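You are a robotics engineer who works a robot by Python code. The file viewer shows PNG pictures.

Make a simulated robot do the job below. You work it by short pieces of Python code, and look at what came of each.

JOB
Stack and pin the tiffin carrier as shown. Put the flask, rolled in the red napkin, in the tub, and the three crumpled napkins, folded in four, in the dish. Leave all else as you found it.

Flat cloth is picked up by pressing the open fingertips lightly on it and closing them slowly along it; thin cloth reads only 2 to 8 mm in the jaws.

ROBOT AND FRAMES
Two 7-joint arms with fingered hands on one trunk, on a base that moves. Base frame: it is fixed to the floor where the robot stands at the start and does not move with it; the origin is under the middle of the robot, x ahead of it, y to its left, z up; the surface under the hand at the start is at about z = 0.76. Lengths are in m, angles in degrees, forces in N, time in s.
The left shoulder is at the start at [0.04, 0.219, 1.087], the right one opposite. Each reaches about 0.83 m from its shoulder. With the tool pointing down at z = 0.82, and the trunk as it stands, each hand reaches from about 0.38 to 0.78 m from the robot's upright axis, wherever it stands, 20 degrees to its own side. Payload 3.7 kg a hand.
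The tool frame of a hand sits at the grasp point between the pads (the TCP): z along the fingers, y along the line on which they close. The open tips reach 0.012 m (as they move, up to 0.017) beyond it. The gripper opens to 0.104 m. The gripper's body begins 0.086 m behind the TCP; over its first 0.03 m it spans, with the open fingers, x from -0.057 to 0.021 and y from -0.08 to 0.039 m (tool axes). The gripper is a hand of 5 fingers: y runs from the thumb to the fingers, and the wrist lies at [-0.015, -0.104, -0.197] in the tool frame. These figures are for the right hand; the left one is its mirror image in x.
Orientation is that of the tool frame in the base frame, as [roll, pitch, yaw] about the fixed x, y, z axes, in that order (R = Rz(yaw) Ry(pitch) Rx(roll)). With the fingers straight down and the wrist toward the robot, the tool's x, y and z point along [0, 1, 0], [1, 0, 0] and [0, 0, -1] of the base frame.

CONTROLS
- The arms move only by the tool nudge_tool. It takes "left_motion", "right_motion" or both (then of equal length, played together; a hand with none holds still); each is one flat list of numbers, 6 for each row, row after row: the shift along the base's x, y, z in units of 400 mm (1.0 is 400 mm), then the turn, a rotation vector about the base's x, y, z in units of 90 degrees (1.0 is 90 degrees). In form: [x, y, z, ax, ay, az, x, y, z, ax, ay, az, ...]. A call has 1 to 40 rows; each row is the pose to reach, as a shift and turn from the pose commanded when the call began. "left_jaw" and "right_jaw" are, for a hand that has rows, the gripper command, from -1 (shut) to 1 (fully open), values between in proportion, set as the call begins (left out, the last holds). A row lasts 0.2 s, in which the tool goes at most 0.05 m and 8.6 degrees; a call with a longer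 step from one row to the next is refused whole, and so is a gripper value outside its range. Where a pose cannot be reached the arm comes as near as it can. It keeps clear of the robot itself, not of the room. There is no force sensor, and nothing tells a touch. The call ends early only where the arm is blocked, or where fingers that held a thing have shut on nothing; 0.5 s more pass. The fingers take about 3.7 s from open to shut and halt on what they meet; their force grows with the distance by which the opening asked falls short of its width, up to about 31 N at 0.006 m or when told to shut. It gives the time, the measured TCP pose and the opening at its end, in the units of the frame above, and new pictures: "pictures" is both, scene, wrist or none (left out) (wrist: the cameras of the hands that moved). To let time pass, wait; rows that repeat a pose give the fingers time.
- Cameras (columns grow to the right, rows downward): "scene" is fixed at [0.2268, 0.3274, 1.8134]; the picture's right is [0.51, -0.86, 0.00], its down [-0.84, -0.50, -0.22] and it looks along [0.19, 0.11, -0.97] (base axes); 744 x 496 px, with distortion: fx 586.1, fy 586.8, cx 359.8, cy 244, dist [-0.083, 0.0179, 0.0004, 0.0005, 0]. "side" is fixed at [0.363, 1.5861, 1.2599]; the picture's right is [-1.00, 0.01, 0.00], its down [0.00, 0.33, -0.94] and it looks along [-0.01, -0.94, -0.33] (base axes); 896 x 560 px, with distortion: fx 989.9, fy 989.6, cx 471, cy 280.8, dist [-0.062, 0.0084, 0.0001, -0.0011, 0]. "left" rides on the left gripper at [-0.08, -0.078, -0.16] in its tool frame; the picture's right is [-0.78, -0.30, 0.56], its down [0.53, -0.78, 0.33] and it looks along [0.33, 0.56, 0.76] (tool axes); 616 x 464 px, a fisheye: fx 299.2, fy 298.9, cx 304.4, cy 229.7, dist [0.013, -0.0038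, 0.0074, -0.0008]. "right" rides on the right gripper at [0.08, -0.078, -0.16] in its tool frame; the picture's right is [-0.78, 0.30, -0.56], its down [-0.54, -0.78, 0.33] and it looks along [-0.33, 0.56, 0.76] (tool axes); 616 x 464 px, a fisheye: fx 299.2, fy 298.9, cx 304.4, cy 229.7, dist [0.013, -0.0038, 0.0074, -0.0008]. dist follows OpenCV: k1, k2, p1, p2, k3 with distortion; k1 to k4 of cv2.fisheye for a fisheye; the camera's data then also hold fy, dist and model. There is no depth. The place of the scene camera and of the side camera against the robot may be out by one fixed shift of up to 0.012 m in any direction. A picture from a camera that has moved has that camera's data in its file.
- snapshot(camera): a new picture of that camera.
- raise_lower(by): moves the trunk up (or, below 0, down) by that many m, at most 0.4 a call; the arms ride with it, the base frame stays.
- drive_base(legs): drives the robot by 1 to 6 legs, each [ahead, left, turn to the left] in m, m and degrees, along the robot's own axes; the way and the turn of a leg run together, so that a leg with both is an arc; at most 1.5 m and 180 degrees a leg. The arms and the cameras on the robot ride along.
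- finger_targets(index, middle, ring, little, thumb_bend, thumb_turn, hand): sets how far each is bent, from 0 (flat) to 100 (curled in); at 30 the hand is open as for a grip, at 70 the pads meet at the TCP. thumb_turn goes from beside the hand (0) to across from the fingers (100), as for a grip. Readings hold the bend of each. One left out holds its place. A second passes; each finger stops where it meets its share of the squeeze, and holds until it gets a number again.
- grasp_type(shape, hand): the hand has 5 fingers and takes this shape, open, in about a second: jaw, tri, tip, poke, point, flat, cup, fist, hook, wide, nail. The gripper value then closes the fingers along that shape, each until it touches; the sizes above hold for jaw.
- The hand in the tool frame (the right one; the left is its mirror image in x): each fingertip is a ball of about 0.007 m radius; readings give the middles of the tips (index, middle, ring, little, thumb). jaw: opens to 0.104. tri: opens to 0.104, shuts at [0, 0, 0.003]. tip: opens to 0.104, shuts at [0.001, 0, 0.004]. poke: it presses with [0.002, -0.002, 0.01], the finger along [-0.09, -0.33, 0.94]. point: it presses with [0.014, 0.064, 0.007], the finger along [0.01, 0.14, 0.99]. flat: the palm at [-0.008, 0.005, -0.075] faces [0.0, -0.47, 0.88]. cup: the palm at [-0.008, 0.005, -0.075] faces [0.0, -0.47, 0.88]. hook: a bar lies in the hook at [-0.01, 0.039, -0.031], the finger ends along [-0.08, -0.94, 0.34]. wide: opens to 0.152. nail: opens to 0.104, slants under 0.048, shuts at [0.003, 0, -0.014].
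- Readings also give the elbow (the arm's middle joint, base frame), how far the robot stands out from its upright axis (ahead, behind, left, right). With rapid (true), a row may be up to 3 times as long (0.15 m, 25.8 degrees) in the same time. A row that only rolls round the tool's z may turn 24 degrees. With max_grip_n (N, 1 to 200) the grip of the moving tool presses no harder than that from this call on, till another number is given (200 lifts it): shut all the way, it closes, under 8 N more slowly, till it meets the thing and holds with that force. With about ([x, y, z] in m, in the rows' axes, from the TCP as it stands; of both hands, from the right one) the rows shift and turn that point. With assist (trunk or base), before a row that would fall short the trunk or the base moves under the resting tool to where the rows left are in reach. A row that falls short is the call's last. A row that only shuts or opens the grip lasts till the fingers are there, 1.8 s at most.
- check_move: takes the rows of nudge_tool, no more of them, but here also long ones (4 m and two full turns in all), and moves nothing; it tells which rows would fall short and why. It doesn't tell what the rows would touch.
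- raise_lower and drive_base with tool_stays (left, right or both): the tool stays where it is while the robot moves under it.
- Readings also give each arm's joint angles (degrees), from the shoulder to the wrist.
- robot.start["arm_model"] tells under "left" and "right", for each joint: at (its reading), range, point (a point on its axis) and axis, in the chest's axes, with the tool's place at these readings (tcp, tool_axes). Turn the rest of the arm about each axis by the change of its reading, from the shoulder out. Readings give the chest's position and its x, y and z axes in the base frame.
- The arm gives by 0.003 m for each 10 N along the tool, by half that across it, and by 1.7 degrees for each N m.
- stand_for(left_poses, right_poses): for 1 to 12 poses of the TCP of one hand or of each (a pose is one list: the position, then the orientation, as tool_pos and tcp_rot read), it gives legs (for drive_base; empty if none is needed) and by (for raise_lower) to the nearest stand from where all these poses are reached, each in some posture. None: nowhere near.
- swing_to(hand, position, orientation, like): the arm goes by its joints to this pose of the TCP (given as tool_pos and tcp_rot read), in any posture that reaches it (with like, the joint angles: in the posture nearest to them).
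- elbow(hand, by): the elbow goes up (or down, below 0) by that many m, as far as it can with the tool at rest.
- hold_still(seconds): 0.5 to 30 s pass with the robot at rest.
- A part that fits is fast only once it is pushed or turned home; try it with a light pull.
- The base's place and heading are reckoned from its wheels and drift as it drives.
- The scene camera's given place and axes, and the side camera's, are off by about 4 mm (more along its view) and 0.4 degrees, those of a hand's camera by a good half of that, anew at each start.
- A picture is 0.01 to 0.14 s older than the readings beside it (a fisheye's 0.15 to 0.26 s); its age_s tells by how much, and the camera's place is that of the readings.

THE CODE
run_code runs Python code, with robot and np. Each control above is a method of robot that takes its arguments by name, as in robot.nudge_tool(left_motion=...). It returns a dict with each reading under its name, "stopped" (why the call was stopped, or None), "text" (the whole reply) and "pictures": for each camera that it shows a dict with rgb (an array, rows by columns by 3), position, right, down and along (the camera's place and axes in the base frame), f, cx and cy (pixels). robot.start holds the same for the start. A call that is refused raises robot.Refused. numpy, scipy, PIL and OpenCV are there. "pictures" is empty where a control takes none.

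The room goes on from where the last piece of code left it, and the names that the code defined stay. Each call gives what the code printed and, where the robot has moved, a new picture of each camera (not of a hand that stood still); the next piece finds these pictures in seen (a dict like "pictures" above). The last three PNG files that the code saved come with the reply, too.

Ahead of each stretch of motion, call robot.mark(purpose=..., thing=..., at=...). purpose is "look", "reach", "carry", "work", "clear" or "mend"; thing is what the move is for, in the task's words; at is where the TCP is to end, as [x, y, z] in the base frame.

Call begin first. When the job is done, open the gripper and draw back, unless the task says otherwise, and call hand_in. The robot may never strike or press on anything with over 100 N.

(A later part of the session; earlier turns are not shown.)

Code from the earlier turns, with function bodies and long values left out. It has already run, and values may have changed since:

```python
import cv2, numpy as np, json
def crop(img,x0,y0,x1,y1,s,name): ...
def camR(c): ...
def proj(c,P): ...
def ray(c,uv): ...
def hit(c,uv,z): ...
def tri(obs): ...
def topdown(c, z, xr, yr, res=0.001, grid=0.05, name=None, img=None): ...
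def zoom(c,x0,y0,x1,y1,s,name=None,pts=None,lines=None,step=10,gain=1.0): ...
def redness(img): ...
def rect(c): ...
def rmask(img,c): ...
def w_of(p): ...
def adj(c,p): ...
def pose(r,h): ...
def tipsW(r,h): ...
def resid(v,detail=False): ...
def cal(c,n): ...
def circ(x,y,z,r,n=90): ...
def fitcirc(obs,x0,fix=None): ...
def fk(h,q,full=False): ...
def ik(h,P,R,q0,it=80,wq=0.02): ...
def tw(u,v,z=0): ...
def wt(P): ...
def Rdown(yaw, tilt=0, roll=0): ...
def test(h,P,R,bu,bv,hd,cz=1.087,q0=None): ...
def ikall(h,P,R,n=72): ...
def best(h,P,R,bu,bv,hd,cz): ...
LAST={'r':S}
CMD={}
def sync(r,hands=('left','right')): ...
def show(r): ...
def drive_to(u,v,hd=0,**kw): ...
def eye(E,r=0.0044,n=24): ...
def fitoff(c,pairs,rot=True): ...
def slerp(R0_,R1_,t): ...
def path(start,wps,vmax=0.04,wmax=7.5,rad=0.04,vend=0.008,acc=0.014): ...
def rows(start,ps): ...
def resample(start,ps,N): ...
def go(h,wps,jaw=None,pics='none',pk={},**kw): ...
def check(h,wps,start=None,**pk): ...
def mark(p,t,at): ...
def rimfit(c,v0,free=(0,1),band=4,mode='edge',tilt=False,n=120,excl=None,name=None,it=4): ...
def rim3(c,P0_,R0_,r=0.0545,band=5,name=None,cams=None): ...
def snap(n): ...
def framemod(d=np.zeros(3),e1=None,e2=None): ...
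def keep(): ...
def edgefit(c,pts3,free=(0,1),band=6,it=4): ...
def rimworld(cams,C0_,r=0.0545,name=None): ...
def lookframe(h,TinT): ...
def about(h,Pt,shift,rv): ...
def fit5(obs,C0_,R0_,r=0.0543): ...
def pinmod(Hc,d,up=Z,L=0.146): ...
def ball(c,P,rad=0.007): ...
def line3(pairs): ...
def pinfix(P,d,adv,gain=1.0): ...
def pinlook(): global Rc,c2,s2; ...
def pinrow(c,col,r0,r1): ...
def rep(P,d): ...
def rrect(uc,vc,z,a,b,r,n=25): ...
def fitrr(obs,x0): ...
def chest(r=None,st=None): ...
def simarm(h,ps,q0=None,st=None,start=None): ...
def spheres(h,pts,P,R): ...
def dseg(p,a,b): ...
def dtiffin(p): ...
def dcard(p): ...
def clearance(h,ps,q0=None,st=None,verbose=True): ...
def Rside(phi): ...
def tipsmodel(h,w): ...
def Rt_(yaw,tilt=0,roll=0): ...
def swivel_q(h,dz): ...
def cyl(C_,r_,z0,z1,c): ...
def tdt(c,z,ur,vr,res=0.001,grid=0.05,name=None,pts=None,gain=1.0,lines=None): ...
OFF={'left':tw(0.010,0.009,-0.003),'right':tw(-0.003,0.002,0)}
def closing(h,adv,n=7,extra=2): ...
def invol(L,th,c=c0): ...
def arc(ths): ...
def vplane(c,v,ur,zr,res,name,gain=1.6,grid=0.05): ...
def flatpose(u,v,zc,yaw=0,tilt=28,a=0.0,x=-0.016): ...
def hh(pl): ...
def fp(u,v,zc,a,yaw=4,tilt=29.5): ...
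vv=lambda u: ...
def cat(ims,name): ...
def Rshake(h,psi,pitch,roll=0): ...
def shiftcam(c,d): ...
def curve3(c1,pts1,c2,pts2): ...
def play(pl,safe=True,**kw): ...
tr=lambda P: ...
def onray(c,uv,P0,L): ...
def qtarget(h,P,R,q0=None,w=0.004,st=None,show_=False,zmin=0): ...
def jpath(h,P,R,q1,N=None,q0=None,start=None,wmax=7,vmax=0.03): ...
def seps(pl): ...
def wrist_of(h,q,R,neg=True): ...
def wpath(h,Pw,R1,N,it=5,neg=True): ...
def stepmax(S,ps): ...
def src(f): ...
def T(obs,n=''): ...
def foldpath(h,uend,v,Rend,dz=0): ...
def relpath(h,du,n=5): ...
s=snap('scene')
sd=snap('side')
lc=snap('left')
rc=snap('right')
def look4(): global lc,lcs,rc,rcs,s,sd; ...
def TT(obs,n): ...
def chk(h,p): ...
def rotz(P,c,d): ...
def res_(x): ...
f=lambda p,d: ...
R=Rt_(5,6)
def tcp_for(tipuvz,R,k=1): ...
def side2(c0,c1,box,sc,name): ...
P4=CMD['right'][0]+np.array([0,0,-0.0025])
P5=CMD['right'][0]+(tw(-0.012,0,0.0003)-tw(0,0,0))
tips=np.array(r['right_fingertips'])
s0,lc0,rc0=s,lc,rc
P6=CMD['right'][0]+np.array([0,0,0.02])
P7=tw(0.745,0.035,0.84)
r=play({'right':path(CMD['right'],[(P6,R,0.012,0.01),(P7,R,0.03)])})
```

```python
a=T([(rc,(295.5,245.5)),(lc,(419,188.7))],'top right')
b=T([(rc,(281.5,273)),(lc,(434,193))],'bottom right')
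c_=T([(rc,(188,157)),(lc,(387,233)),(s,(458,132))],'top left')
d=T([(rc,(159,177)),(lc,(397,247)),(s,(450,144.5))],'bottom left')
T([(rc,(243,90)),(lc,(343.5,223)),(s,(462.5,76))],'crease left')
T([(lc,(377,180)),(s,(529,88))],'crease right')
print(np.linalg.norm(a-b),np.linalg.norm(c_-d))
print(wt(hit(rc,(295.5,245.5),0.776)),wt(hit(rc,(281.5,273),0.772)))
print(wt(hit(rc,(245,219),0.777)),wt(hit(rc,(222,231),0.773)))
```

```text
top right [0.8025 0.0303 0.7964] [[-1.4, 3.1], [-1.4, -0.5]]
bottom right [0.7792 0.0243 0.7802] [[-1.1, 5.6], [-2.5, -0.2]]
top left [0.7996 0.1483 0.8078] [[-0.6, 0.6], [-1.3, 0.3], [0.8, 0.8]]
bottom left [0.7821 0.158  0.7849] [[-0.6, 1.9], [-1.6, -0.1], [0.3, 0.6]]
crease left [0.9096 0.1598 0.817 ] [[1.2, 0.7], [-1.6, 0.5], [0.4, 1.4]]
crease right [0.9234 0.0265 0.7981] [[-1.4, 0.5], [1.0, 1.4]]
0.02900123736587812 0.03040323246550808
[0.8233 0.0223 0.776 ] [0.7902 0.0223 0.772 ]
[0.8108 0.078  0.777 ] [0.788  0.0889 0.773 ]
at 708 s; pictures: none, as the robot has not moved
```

```python
tips=np.array(LAST['r']['right_fingertips']); print(tips)
R2=Rt_(5,-1)
Pp=tcp_for((0.828,0.148,0.7775),R2)
print([np.round(wt(Pp+R2@t+OFF['right']),3) for t in tips])
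up=lambda d:np.array([0,0,d])
pl=path(CMD['right'],[(Pp+up(0.055),R2,0.035,0.03),(Pp+up(0.02),R2,0.015),(Pp,R2,0.006)],vend=0.003)
print(len(pl),clearance('right',pl,verbose=False)[0]); print(chk('right',pl))
for P,Rr in pl: print(np.round(wt(P+Rr@tips[1]+OFF['right']),3),np.round(wt(P+Rr@tips[4]+OFF['right']),3))
```

```text
[[ 0.012   0.0962 -0.0242]
 [-0.0115  0.1044 -0.0173]
 [-0.0328  0.0988 -0.0244]
 [-0.0541  0.0769 -0.0369]
 [ 0.041   0.0563 -0.0469]]
[array([0.818, 0.171, 0.785]), array([0.828, 0.148, 0.778]), array([0.824, 0.126, 0.785]), array([0.805, 0.103, 0.798]), array([0.776, 0.196, 0.808])]
11 {'tiffin': (0.225, 'cam', 10), 'wall': (0.126, 'elbow', 0), 'card': (0.049, 'knuckle', 10), 'table': (0.051, 'knuckle', 10)}
every row is in reach
[0.841 0.048 0.863] [0.787 0.096 0.888]
[0.838 0.076 0.854] [0.784 0.124 0.881]
[0.834 0.108 0.845] [0.78  0.156 0.873]
[0.83  0.135 0.836] [0.777 0.183 0.866]
[0.828 0.146 0.826] [0.776 0.194 0.857]
[0.828 0.148 0.814] [0.776 0.196 0.845]
[0.828 0.148 0.801] [0.776 0.196 0.831]
[0.828 0.148 0.794] [0.776 0.196 0.824]
[0.828 0.148 0.788] [0.776 0.196 0.819]
[0.828 0.148 0.783] [0.776 0.196 0.813]
[0.828 0.148 0.778] [0.776 0.196 0.808]
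at 708 s; pictures: scene, side
```

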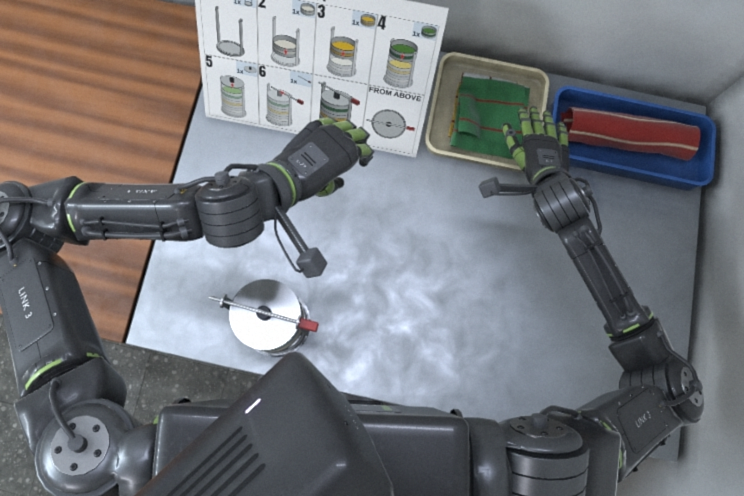

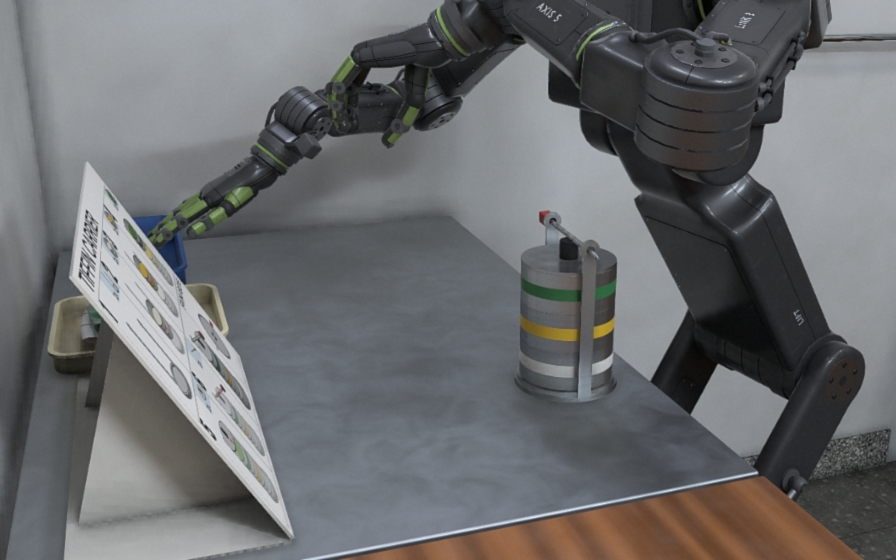

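```python
s0,lc0,rc0=s,lc,rc
R2=Rt_(15,-1)
Pp=tcp_for((0.83,0.145,0.7775),R2)
print([np.round(wt(Pp+R2@t+OFF['right']),3) for t in tips])
mark('work','green napkin',Pp)
pl=path(CMD['right'],[(Pp+up(0.055),R2,0.035,0.03),(Pp+up(0.02),R2,0.015),(Pp,R2,0.006)],vend=0.003)
r=play({'right':pl})
print(r['right_fingertips'],wt(CMD['right'][0]), wt(np.array(r['right_tool_pos'])),r['right_tcp_rot'])
look4()
side2(s0,s,(430,50,550,170),6,'a.png'); side2(lc0,lc,(330,165,440,260),7,'b.png')
zoom(rc,200,20,480,290,4,name='c.png')
```

```text
[array([0.816, 0.166, 0.785]), array([0.83 , 0.145, 0.778]), array([0.83 , 0.123, 0.785]), array([0.815, 0.097, 0.798]), array([0.77 , 0.183, 0.808])]
t=710.2 stopped=None base=[0.0922, 0.3099, 28.3] chest z=1.210
  left [0.4626, 0.4804, 1.06] [160.4, -0.1, 73.6] w=0.0300 jaw q [72, 35, -71, 133, 41, -68, 52] elbow(uvz) [0.41 0.69 1.13]
  right [0.6507, 0.3531, 0.7627] [-178.9, 0.1, 123.3] w=0.0961 flat q [23, 36, -39, 94, 23, -60, 34] elbow(uvz) [ 0.41 -0.1   0.97]
[[0.012, 0.0962, -0.0242], [-0.0107, 0.1064, -0.0187], [-0.0328, 0.0988, -0.0244], [-0.0541, 0.0769, -0.0369], [0.041, 0.0563, -0.0469]] [0.7299 0.13   0.762 ] [0.7289 0.1297 0.7627] [-178.9, 0.1, 123.3]
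at 711 s; pictures: scene, right, side, a.png, b.png, c.png
```

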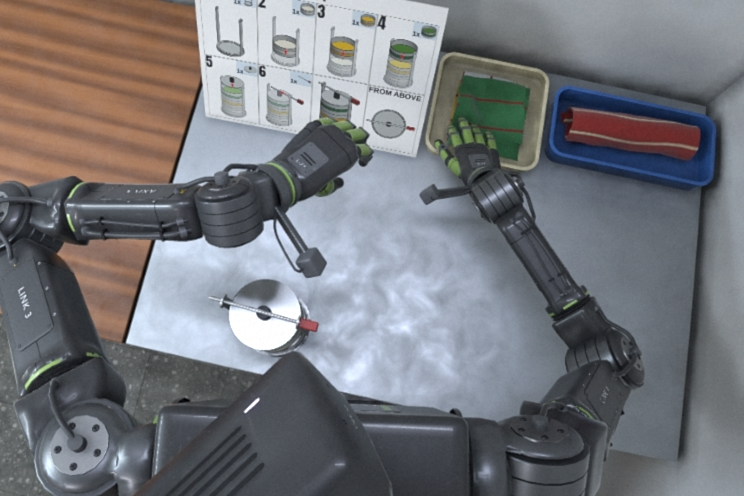

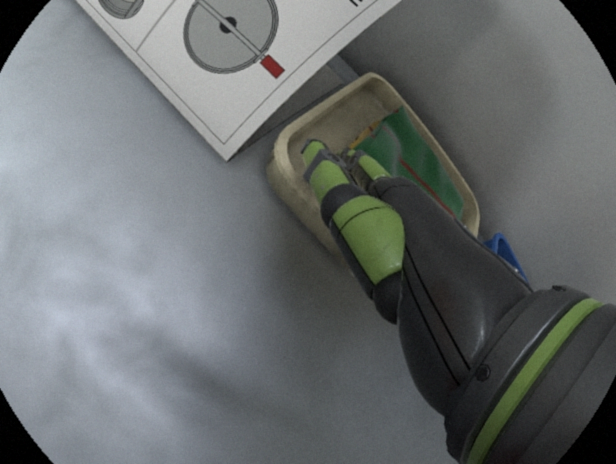

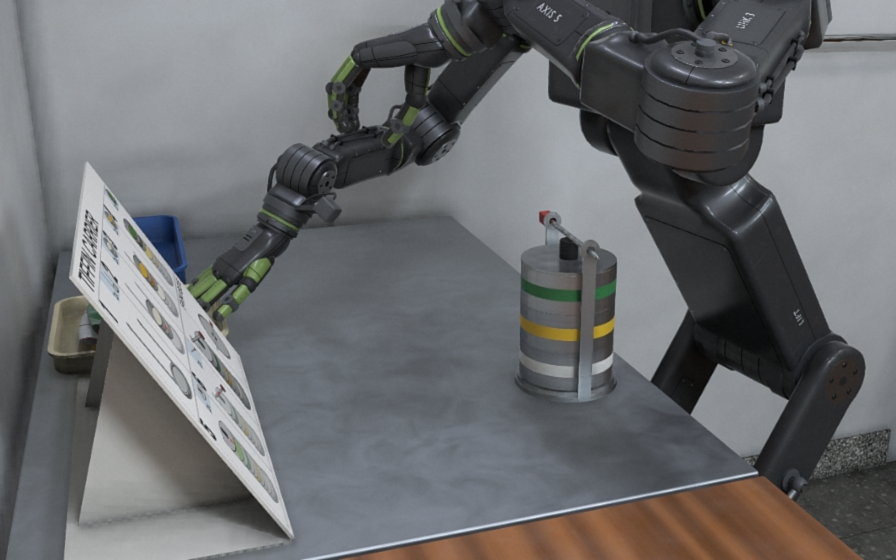

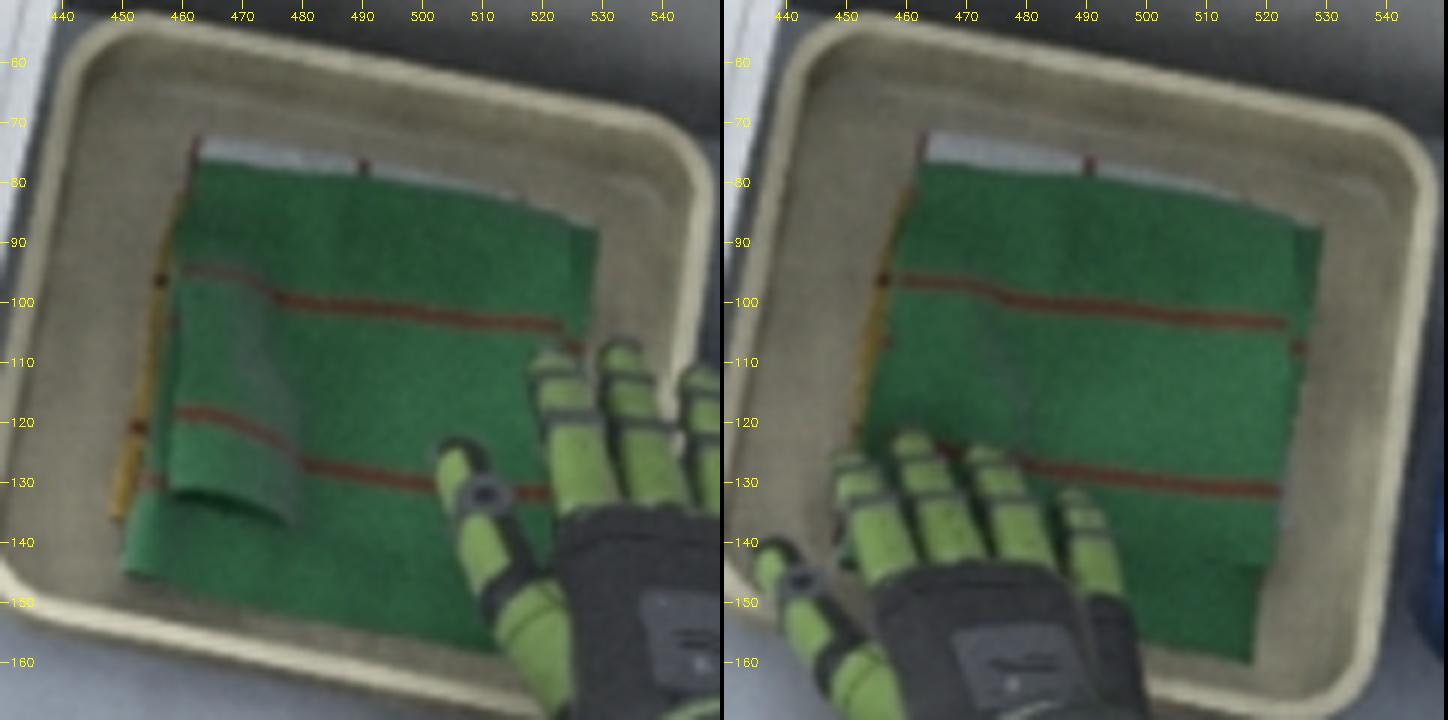

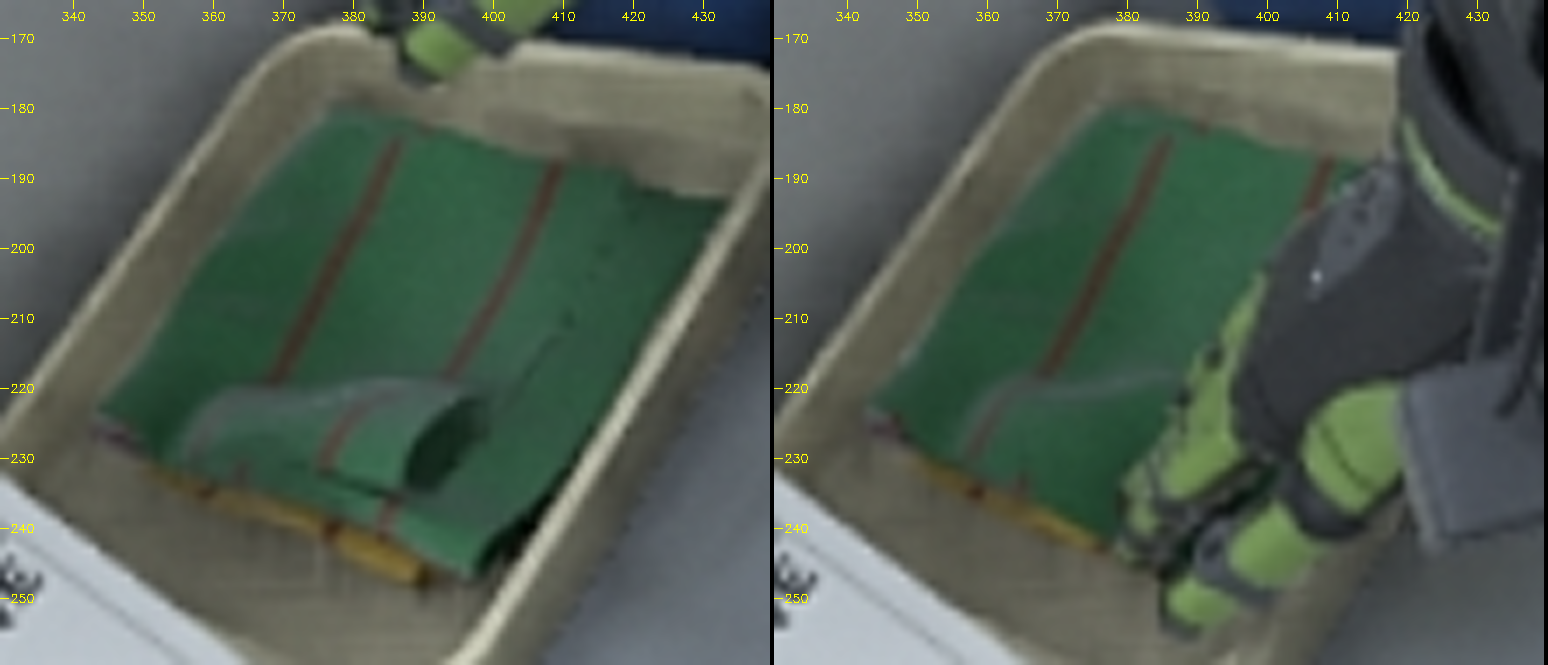

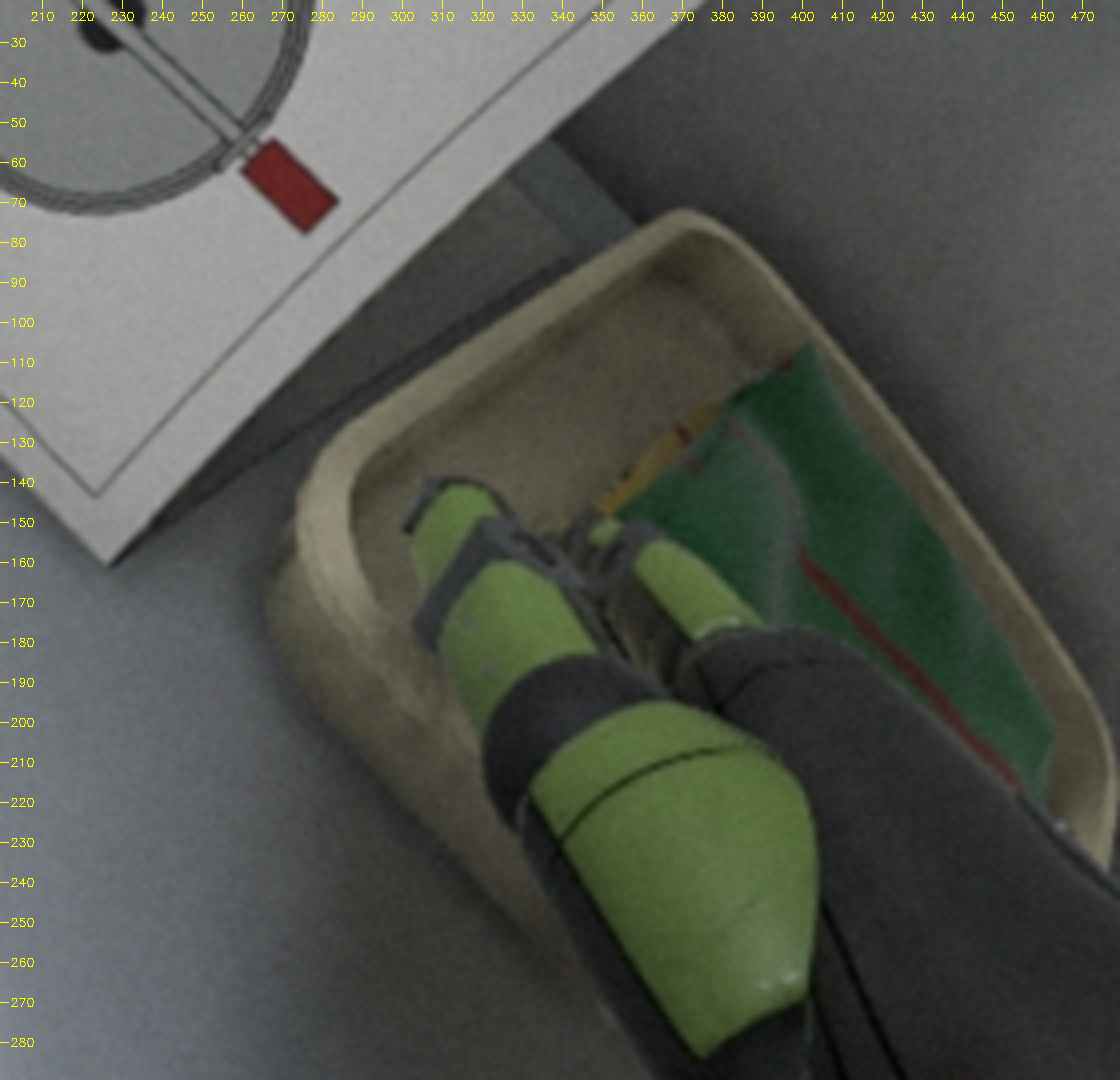

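```python
R3=Rt_(5,2)
Pc=tcp_for((0.916,0.10,0.781),R3)
mark('work','green napkin',Pc)
pl=path(CMD['right'],[(Pp+up(0.04),R2,0.02,0.02),(Pc+up(0.058),R3,0.035)])
r=play({'right':pl})
look4()
side2(s0,s,(430,50,550,170),6,'a.png'); side2(lc0,lc,(330,165,440,260),7,'b.png')
zoom(rc,180,100,460,370,4,name='c.png')
```

```text
t=712.4 stopped=None base=[0.0923, 0.3099, 28.3] chest z=1.211
  left [0.4627, 0.4802, 1.0602] [160.4, -0.1, 73.6] w=0.0300 jaw q [72, 35, -71, 133, 41, -69, 52] elbow(uvz) [0.41 0.69 1.13]
  right [0.7413, 0.3557, 0.8183] [178.2, -0.2, 113.6] w=0.0961 flat q [34, 34, -36, 84, 24, -63, 34] elbow(uvz) [ 0.46 -0.08  1.  ]
at 712 s; pictures: scene, right, side, a.png, b.png, c.png
```

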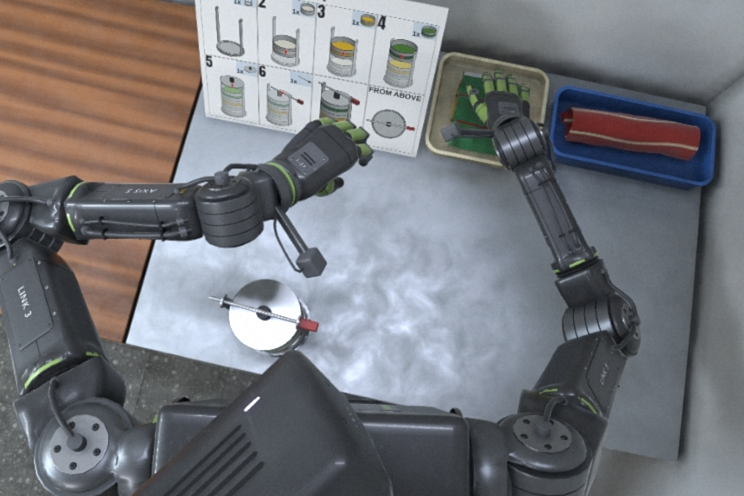

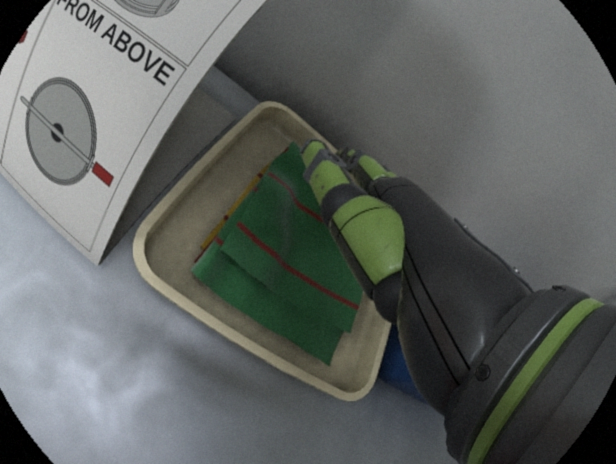

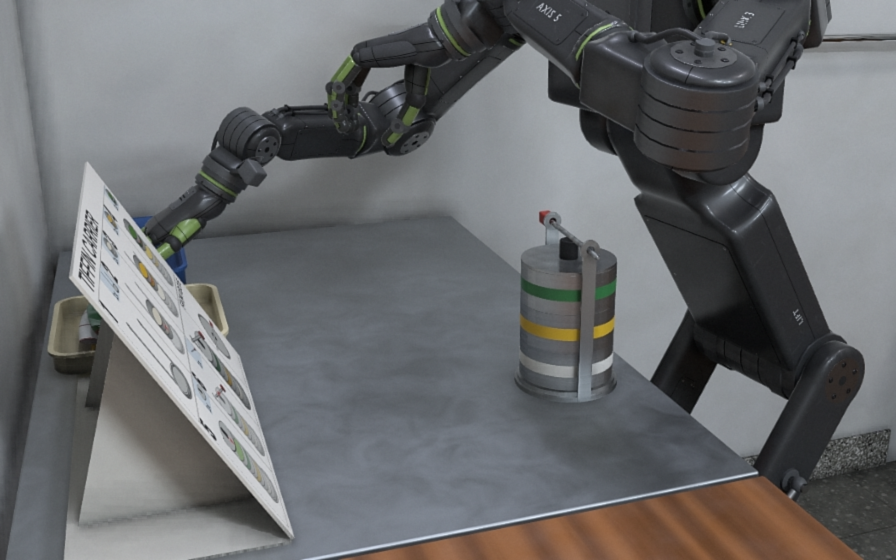

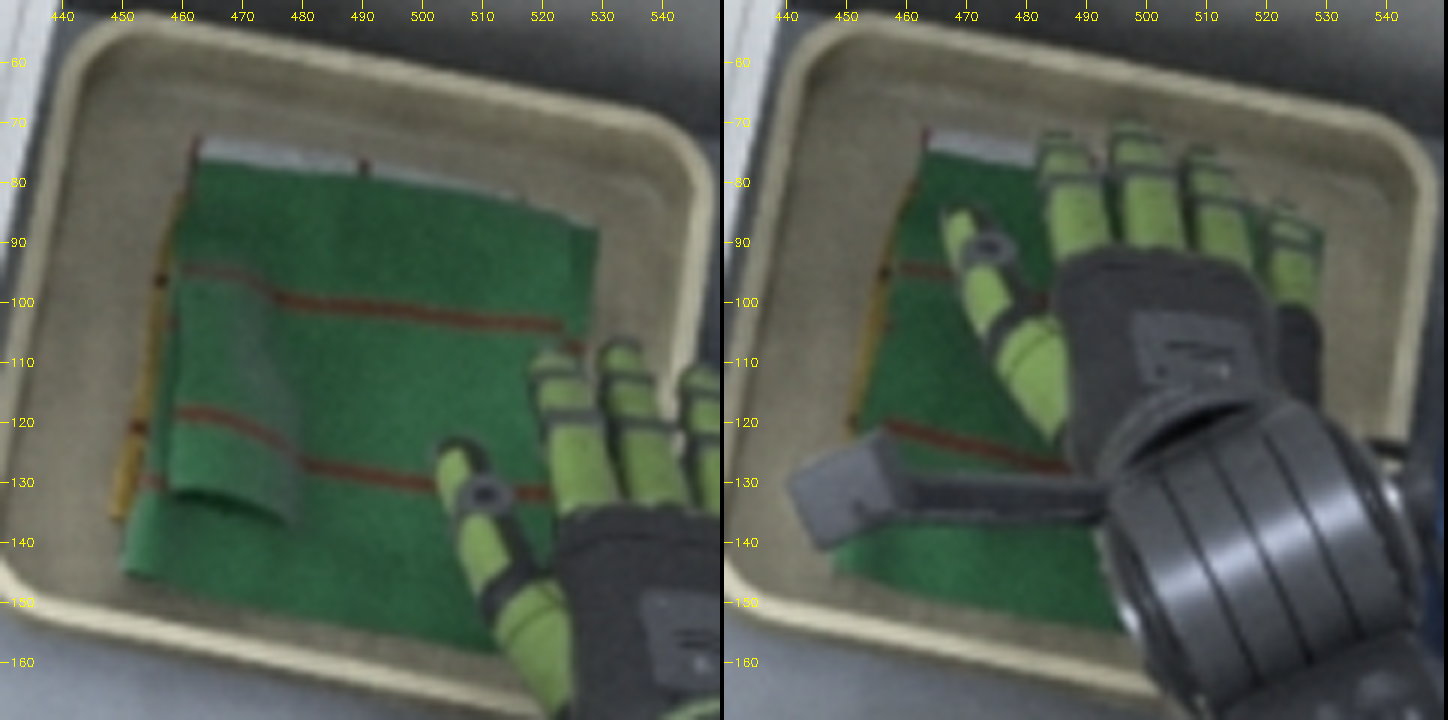

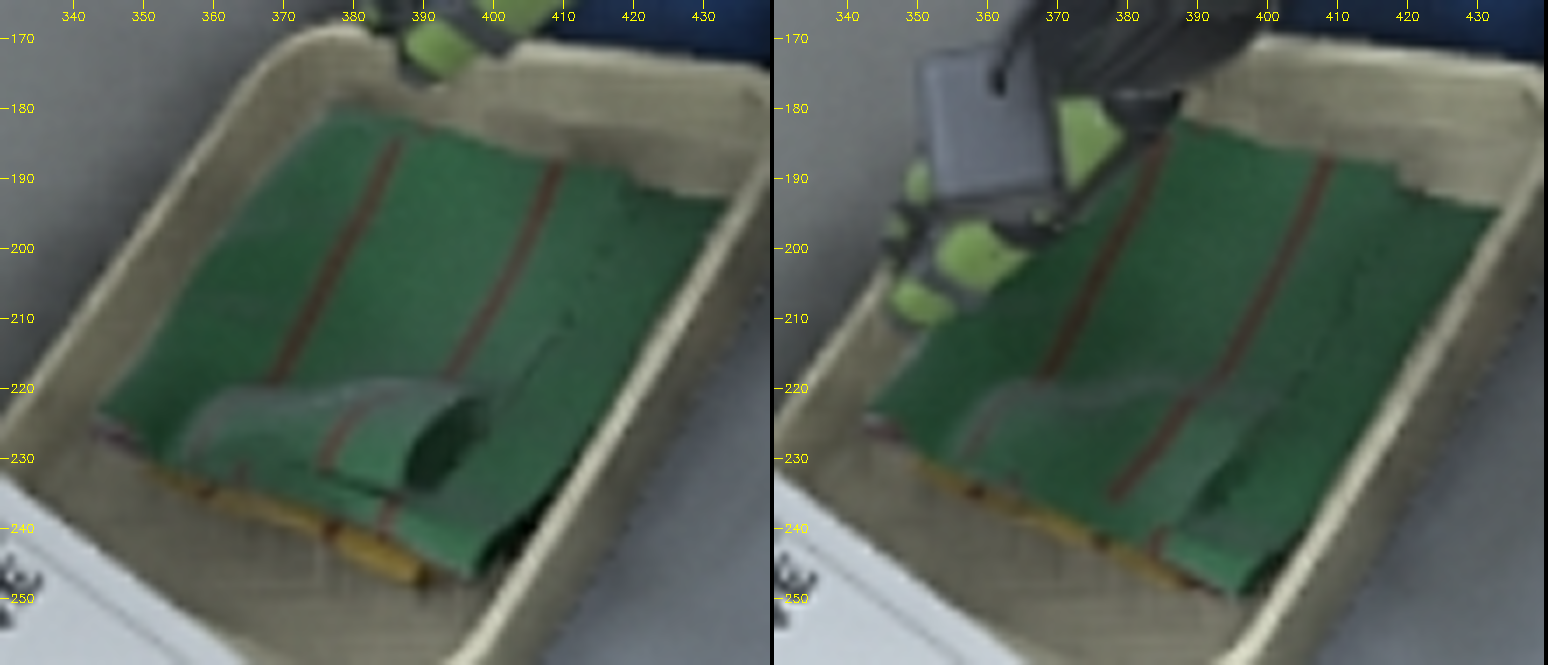

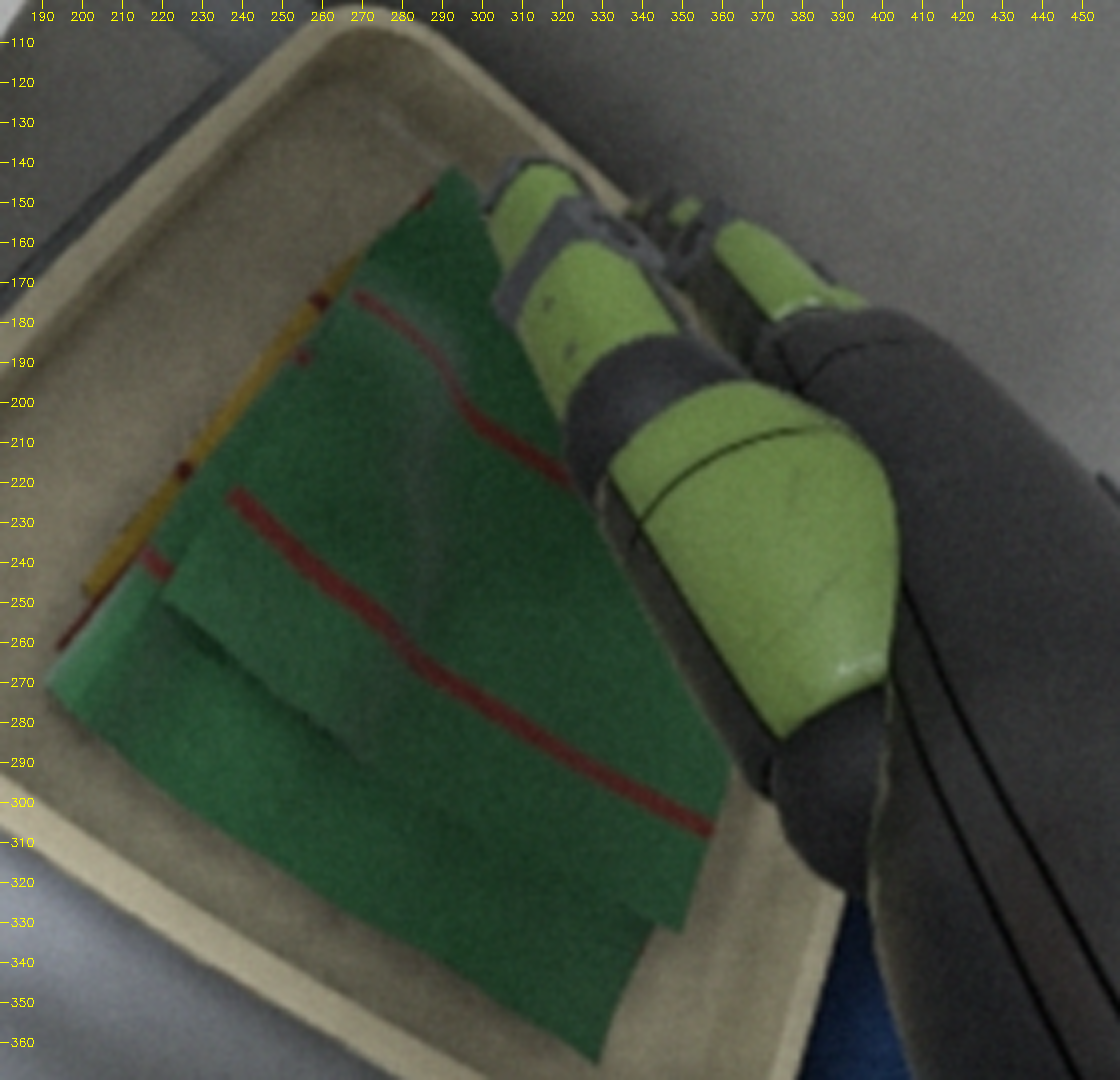

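```python
for uv in [(465,76),(485,78.5),(505,81.5),(523,86),(485,75)]:
    print(uv,[np.round(wt(hit(s,uv,z)),3) for z in (0.79,0.80,0.81)])
T([(rc,(293,141.5)),(s,(463,75.5))],'green crease left')
T([(rc,(191,271)),(s,(447.5,144.5))],'green bottom left')
for n,uv,z in [('g bottom L',(191,271),0.774),('g top L',(220,248),0.779),('w top L',(194,262),0.771),('y L',(201,248),0.77),('g top R',(350,333),0.775),('g bottom R',(329,366),0.771)]:
    print(n,np.round(wt(hit(rc,uv,z)),3))
zoom(sd,40,280,130,380,9,name='a.png',gain=1.5)
```

```text
(465, 76) [array([0.929, 0.154, 0.79 ]), array([0.923, 0.155, 0.8  ]), array([0.918, 0.156, 0.81 ])]
(485, 78.5) [array([0.932, 0.115, 0.79 ]), array([0.926, 0.116, 0.8  ]), array([0.92 , 0.117, 0.81 ])]
(505, 81.5) [array([0.934, 0.075, 0.79 ]), array([0.928, 0.077, 0.8  ]), array([0.922, 0.079, 0.81 ])]
(523, 86) [array([0.932, 0.039, 0.79 ]), array([0.926, 0.041, 0.8  ]), array([0.921, 0.043, 0.81 ])]
(485, 75) [array([0.94 , 0.116, 0.79 ]), array([0.934, 0.117, 0.8  ]), array([0.928, 0.118, 0.81 ])]
green crease left [0.9057 0.1612 0.8305] [[-0.1, -0.1], [0.0, 0.0]]
green bottom left [0.8453 0.1534 0.6432] [[0.1, 0.1], [-0.1, -0.0]]
g bottom L [0.798 0.162 0.774]
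g top L [0.824 0.154 0.779]
w top L [0.806 0.164 0.771]
y L [0.819 0.165 0.77 ]
g top R [0.831 0.017 0.775]
g bottom R [0.795 0.024 0.771]
at 712 s; pictures: a.png
```

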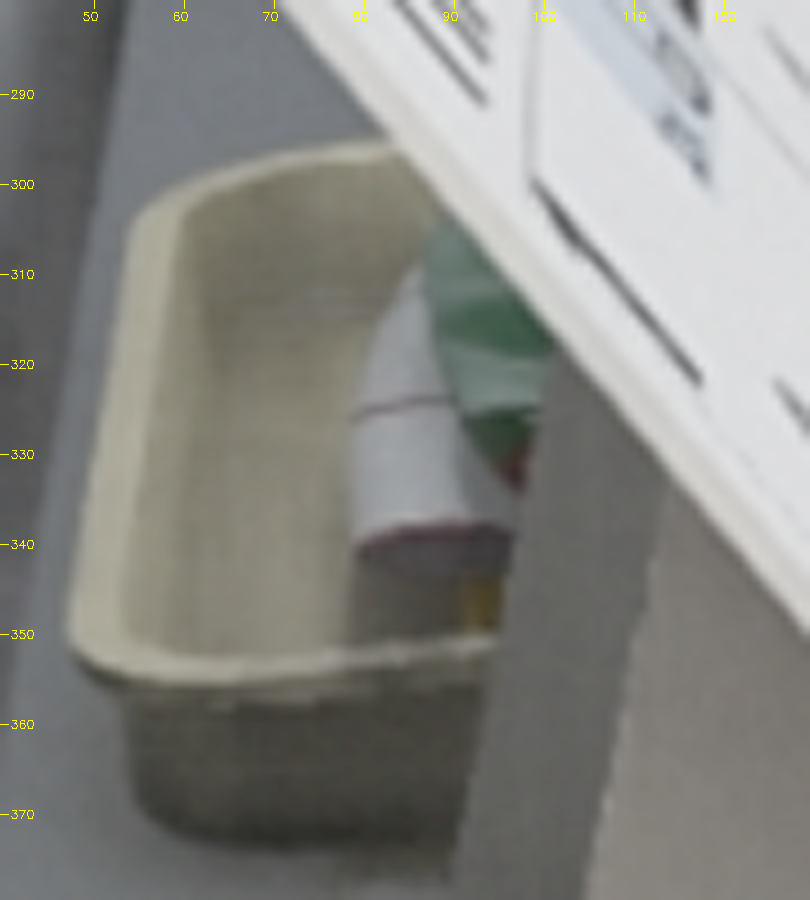

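```python
def hitv(c,uv,v):
    a=wt(hit(c,uv,0.9)); b=wt(hit(c,uv,0.7)); t=(v-a[1])/(b[1]-a[1]); return np.round(a+t*(b-a),4)
print('rim far-left',hitv(sd,(60,353),0.205))
print('green apex L',hitv(sd,(90,326),0.16),'green low L',hitv(sd,(97,334),0.16),'white apex L',hitv(sd,(79.5,340),0.16),'yellow',hitv(sd,(91.5,346),0.16))
print('green apex mid',hitv(sd,(87.5,316),0.095),'green apex R',hitv(sd,(87,304),0.035),'white mid',hitv(sd,(79,325),0.105))
T([(sd,(90,326)),(s,(463,75.5)),(rc,(293,141.5))],'green apex L')
T([(sd,(79.5,340)),(s,(463,71.5))],'white apex L')
```

```text
rim far-left [0.9605 0.205  0.7924]
green apex L [0.9254 0.16   0.8054] green low L [0.9185 0.16   0.7938] white apex L [0.94   0.16   0.7886] yellow [0.9269 0.16   0.7787]
green apex mid [0.9309 0.095  0.7954] green apex R [0.9333 0.035  0.791 ] white mid [0.9421 0.105  0.7881]
green apex L [0.9248 0.1597 0.8077] [[0.3, -1.9], [0.4, -2.6], [-4.8, 4.7]]
white apex L [0.9397 0.1593 0.7881] [[0.3, 0.1], [0.1, -0.2]]
at 712 s; pictures: none, as the robot has not moved
```

```python
s0,lc0,rc0=s,lc,rc
tips=np.array([[0.012,0.0962,-0.0242],[-0.0096,0.1056,-0.0194],[-0.0328,0.0988,-0.0244],[-0.0541,0.0769,-0.0369],[0.041,0.0563,-0.0469]])
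R4=Rt_(10,8)
Pc=tcp_for((0.911,0.134,0.7795),R4); Pa=tcp_for((0.916,0.134,0.82),R4)
print([np.round(wt(Pc+R4@t+OFF['right']),3) for t in tips])
mark('work','green napkin',Pc)
pl=path(CMD['right'],[(Pa,R4,0.025,0.012),(Pc,R4,0.008)],vend=0.003)
print(clearance('right',pl,verbose=False)[0])
r=play({'right':pl})
print(r['right_fingertips'],wt(CMD['right'][0]), wt(np.array(r['right_tool_pos'])),r['right_tcp_rot'])
look4()
side2(s0,s,(430,50,550,170),6,'a.png'); side2(lc0,lc,(330,165,440,260),7,'b.png')
zoom(sd,40,280,130,380,7,name='c.png',gain=1.5)
```

```text
[array([0.897, 0.154, 0.783]), array([0.911, 0.134, 0.78 ]), array([0.908, 0.11 , 0.784]), array([0.888, 0.085, 0.793]), array([0.85 , 0.175, 0.8  ])]
{'tiffin': (0.29, 'cam', 7), 'wall': (0.205, 'elbow', 0), 'card': (0.066, 'knuckle', 3), 'table': (0.037, 'knuckle', 7)}
t=714.5 stopped=None base=[0.0923, 0.3099, 28.3] chest z=1.211
  left [0.4623, 0.4804, 1.0602] [160.4, -0.1, 73.6] w=0.0300 jaw q [72, 35, -71, 133, 41, -68, 52] elbow(uvz) [0.41 0.69 1.13]
  right [0.7312, 0.3765, 0.7466] [172.0, 0.2, 118.6] w=0.0961 flat q [28, 29, -38, 76, 15, -45, 35] elbow(uvz) [ 0.44 -0.06  0.97]
[[0.012, 0.0962, -0.0242], [-0.0112, 0.1073, -0.0209], [-0.0328, 0.0988, -0.0244], [-0.0541, 0.0769, -0.0369], [0.041, 0.0563, -0.0469]] [0.813  0.1268 0.7456] [0.8127 0.1264 0.7466] [172.0, 0.2, 118.6]
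at 715 s; pictures: scene, right, side, a.png, b.png, c.png
```

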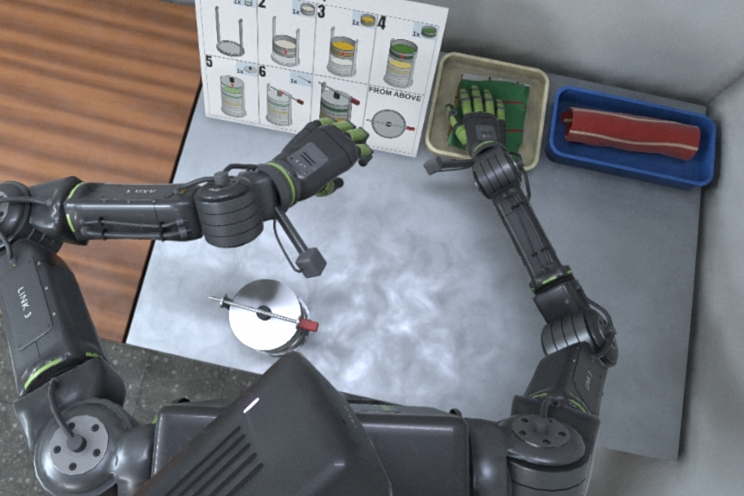

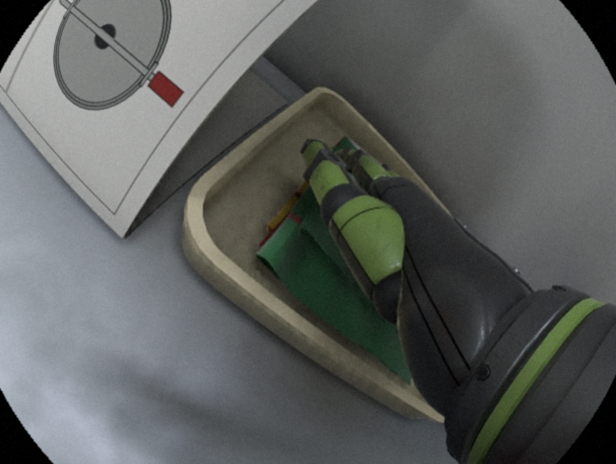

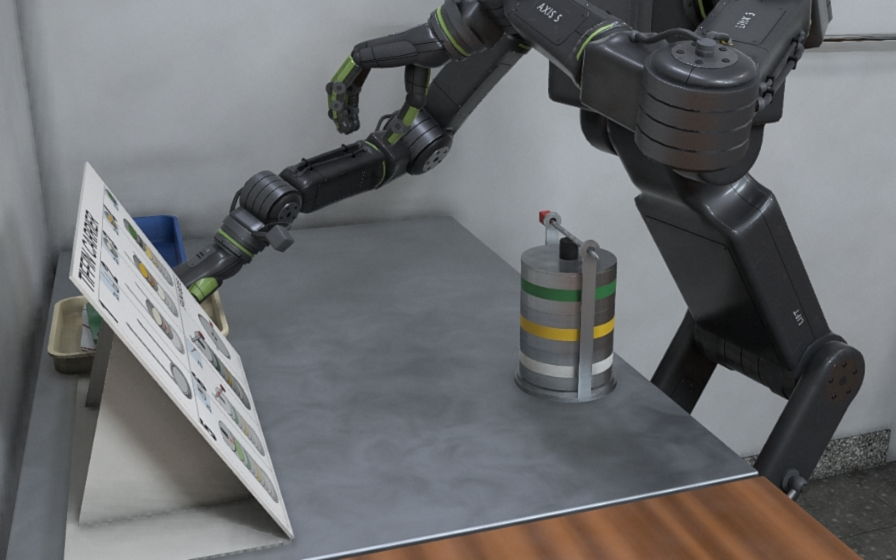

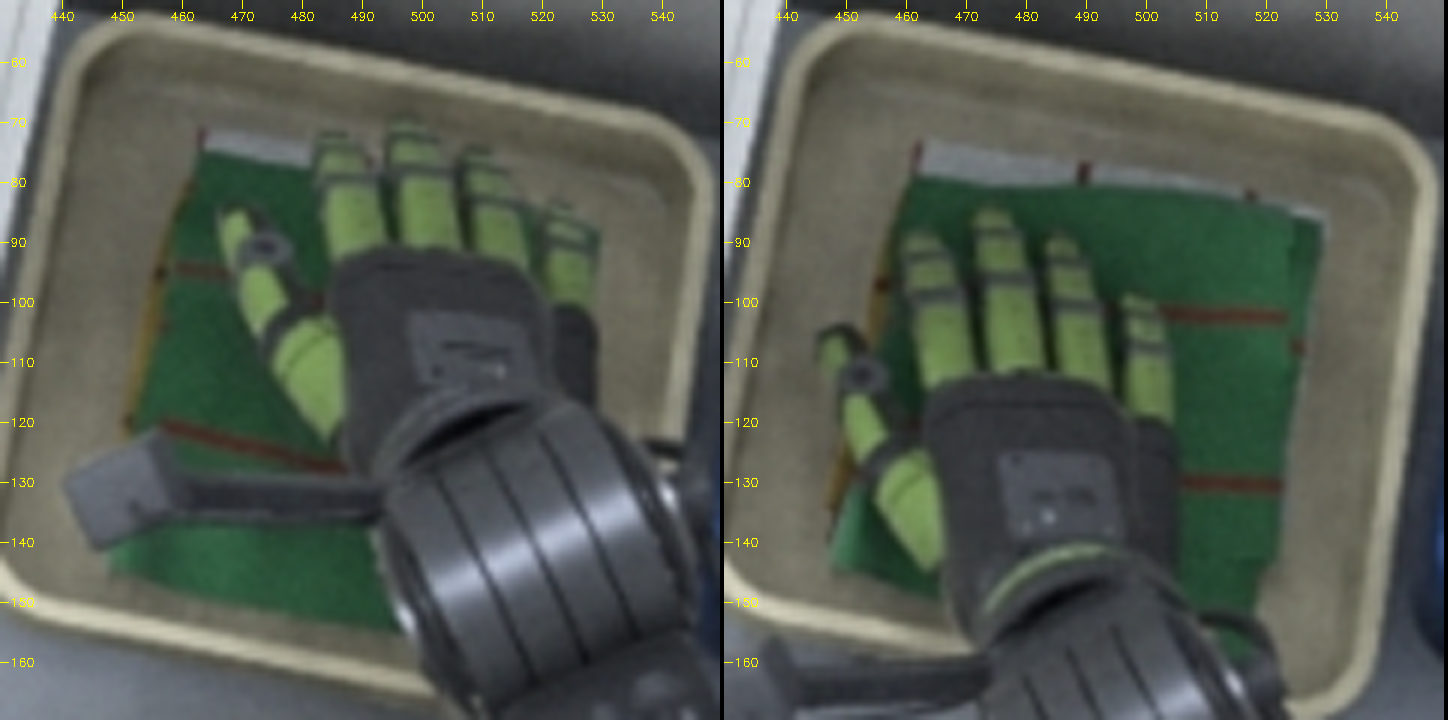

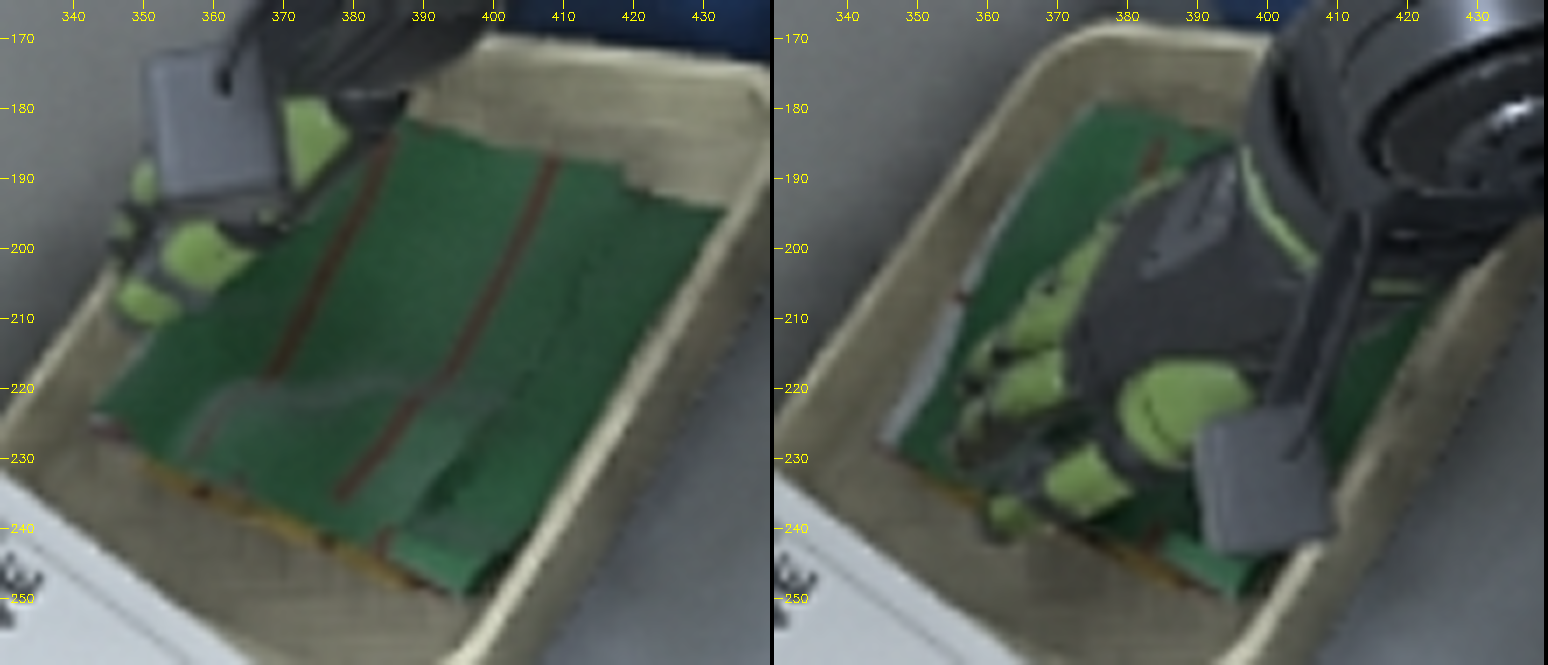

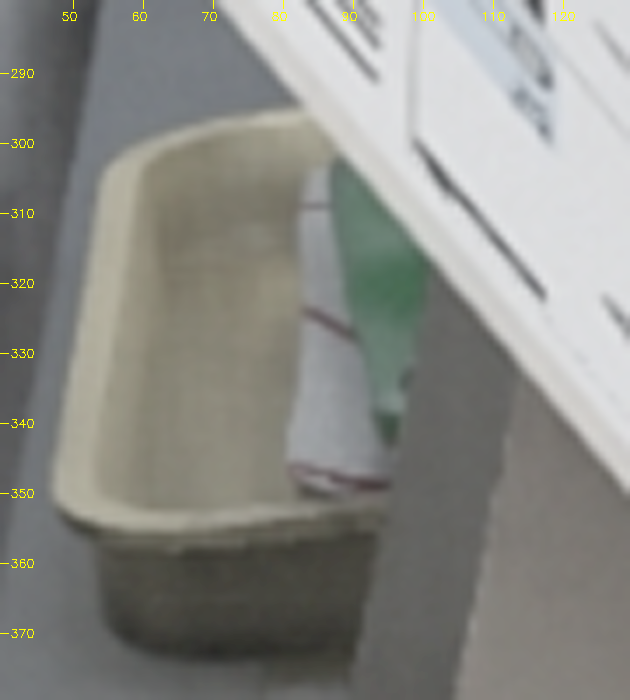

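```python
Pr=tw(0.665,0.02,0.90)
mark('clear','green napkin',Pr)
pl=path(CMD['right'],[(Pc+up(0.05),R4,0.02,0.025),(Pr,Rt_(8,6),0.04)])
print(clearance('right',pl,verbose=False)[0])
r=play({'right':pl})
look4()
zoom(s,430,50,550,170,7,name='a.png'); zoom(lc,330,160,450,260,8,name='b.png')
zoom(rc,150,30,400,280,4,name='c.png')
```

```text
{'tiffin': (0.272, 'cam', 6), 'wall': (0.056, 'elbow', 9), 'card': (0.065, 'knuckle', 1), 'table': (0.053, 'knuckle', 0)}
t=717.4 stopped=None base=[0.0922, 0.3099, 28.3] chest z=1.210
  left [0.4629, 0.4799, 1.0599] [160.4, -0.1, 73.6] w=0.0300 jaw q [72, 35, -71, 133, 41, -68, 52] elbow(uvz) [0.41 0.69 1.13]
  right [0.625, 0.2286, 0.9006] [173.9, -0.1, 116.5] w=0.0961 flat q [3, 67, -18, 127, 32, -62, 50] elbow(uvz) [ 0.34 -0.23  1.08]
at 717 s; pictures: scene, right, side, a.png, b.png, c.png
```

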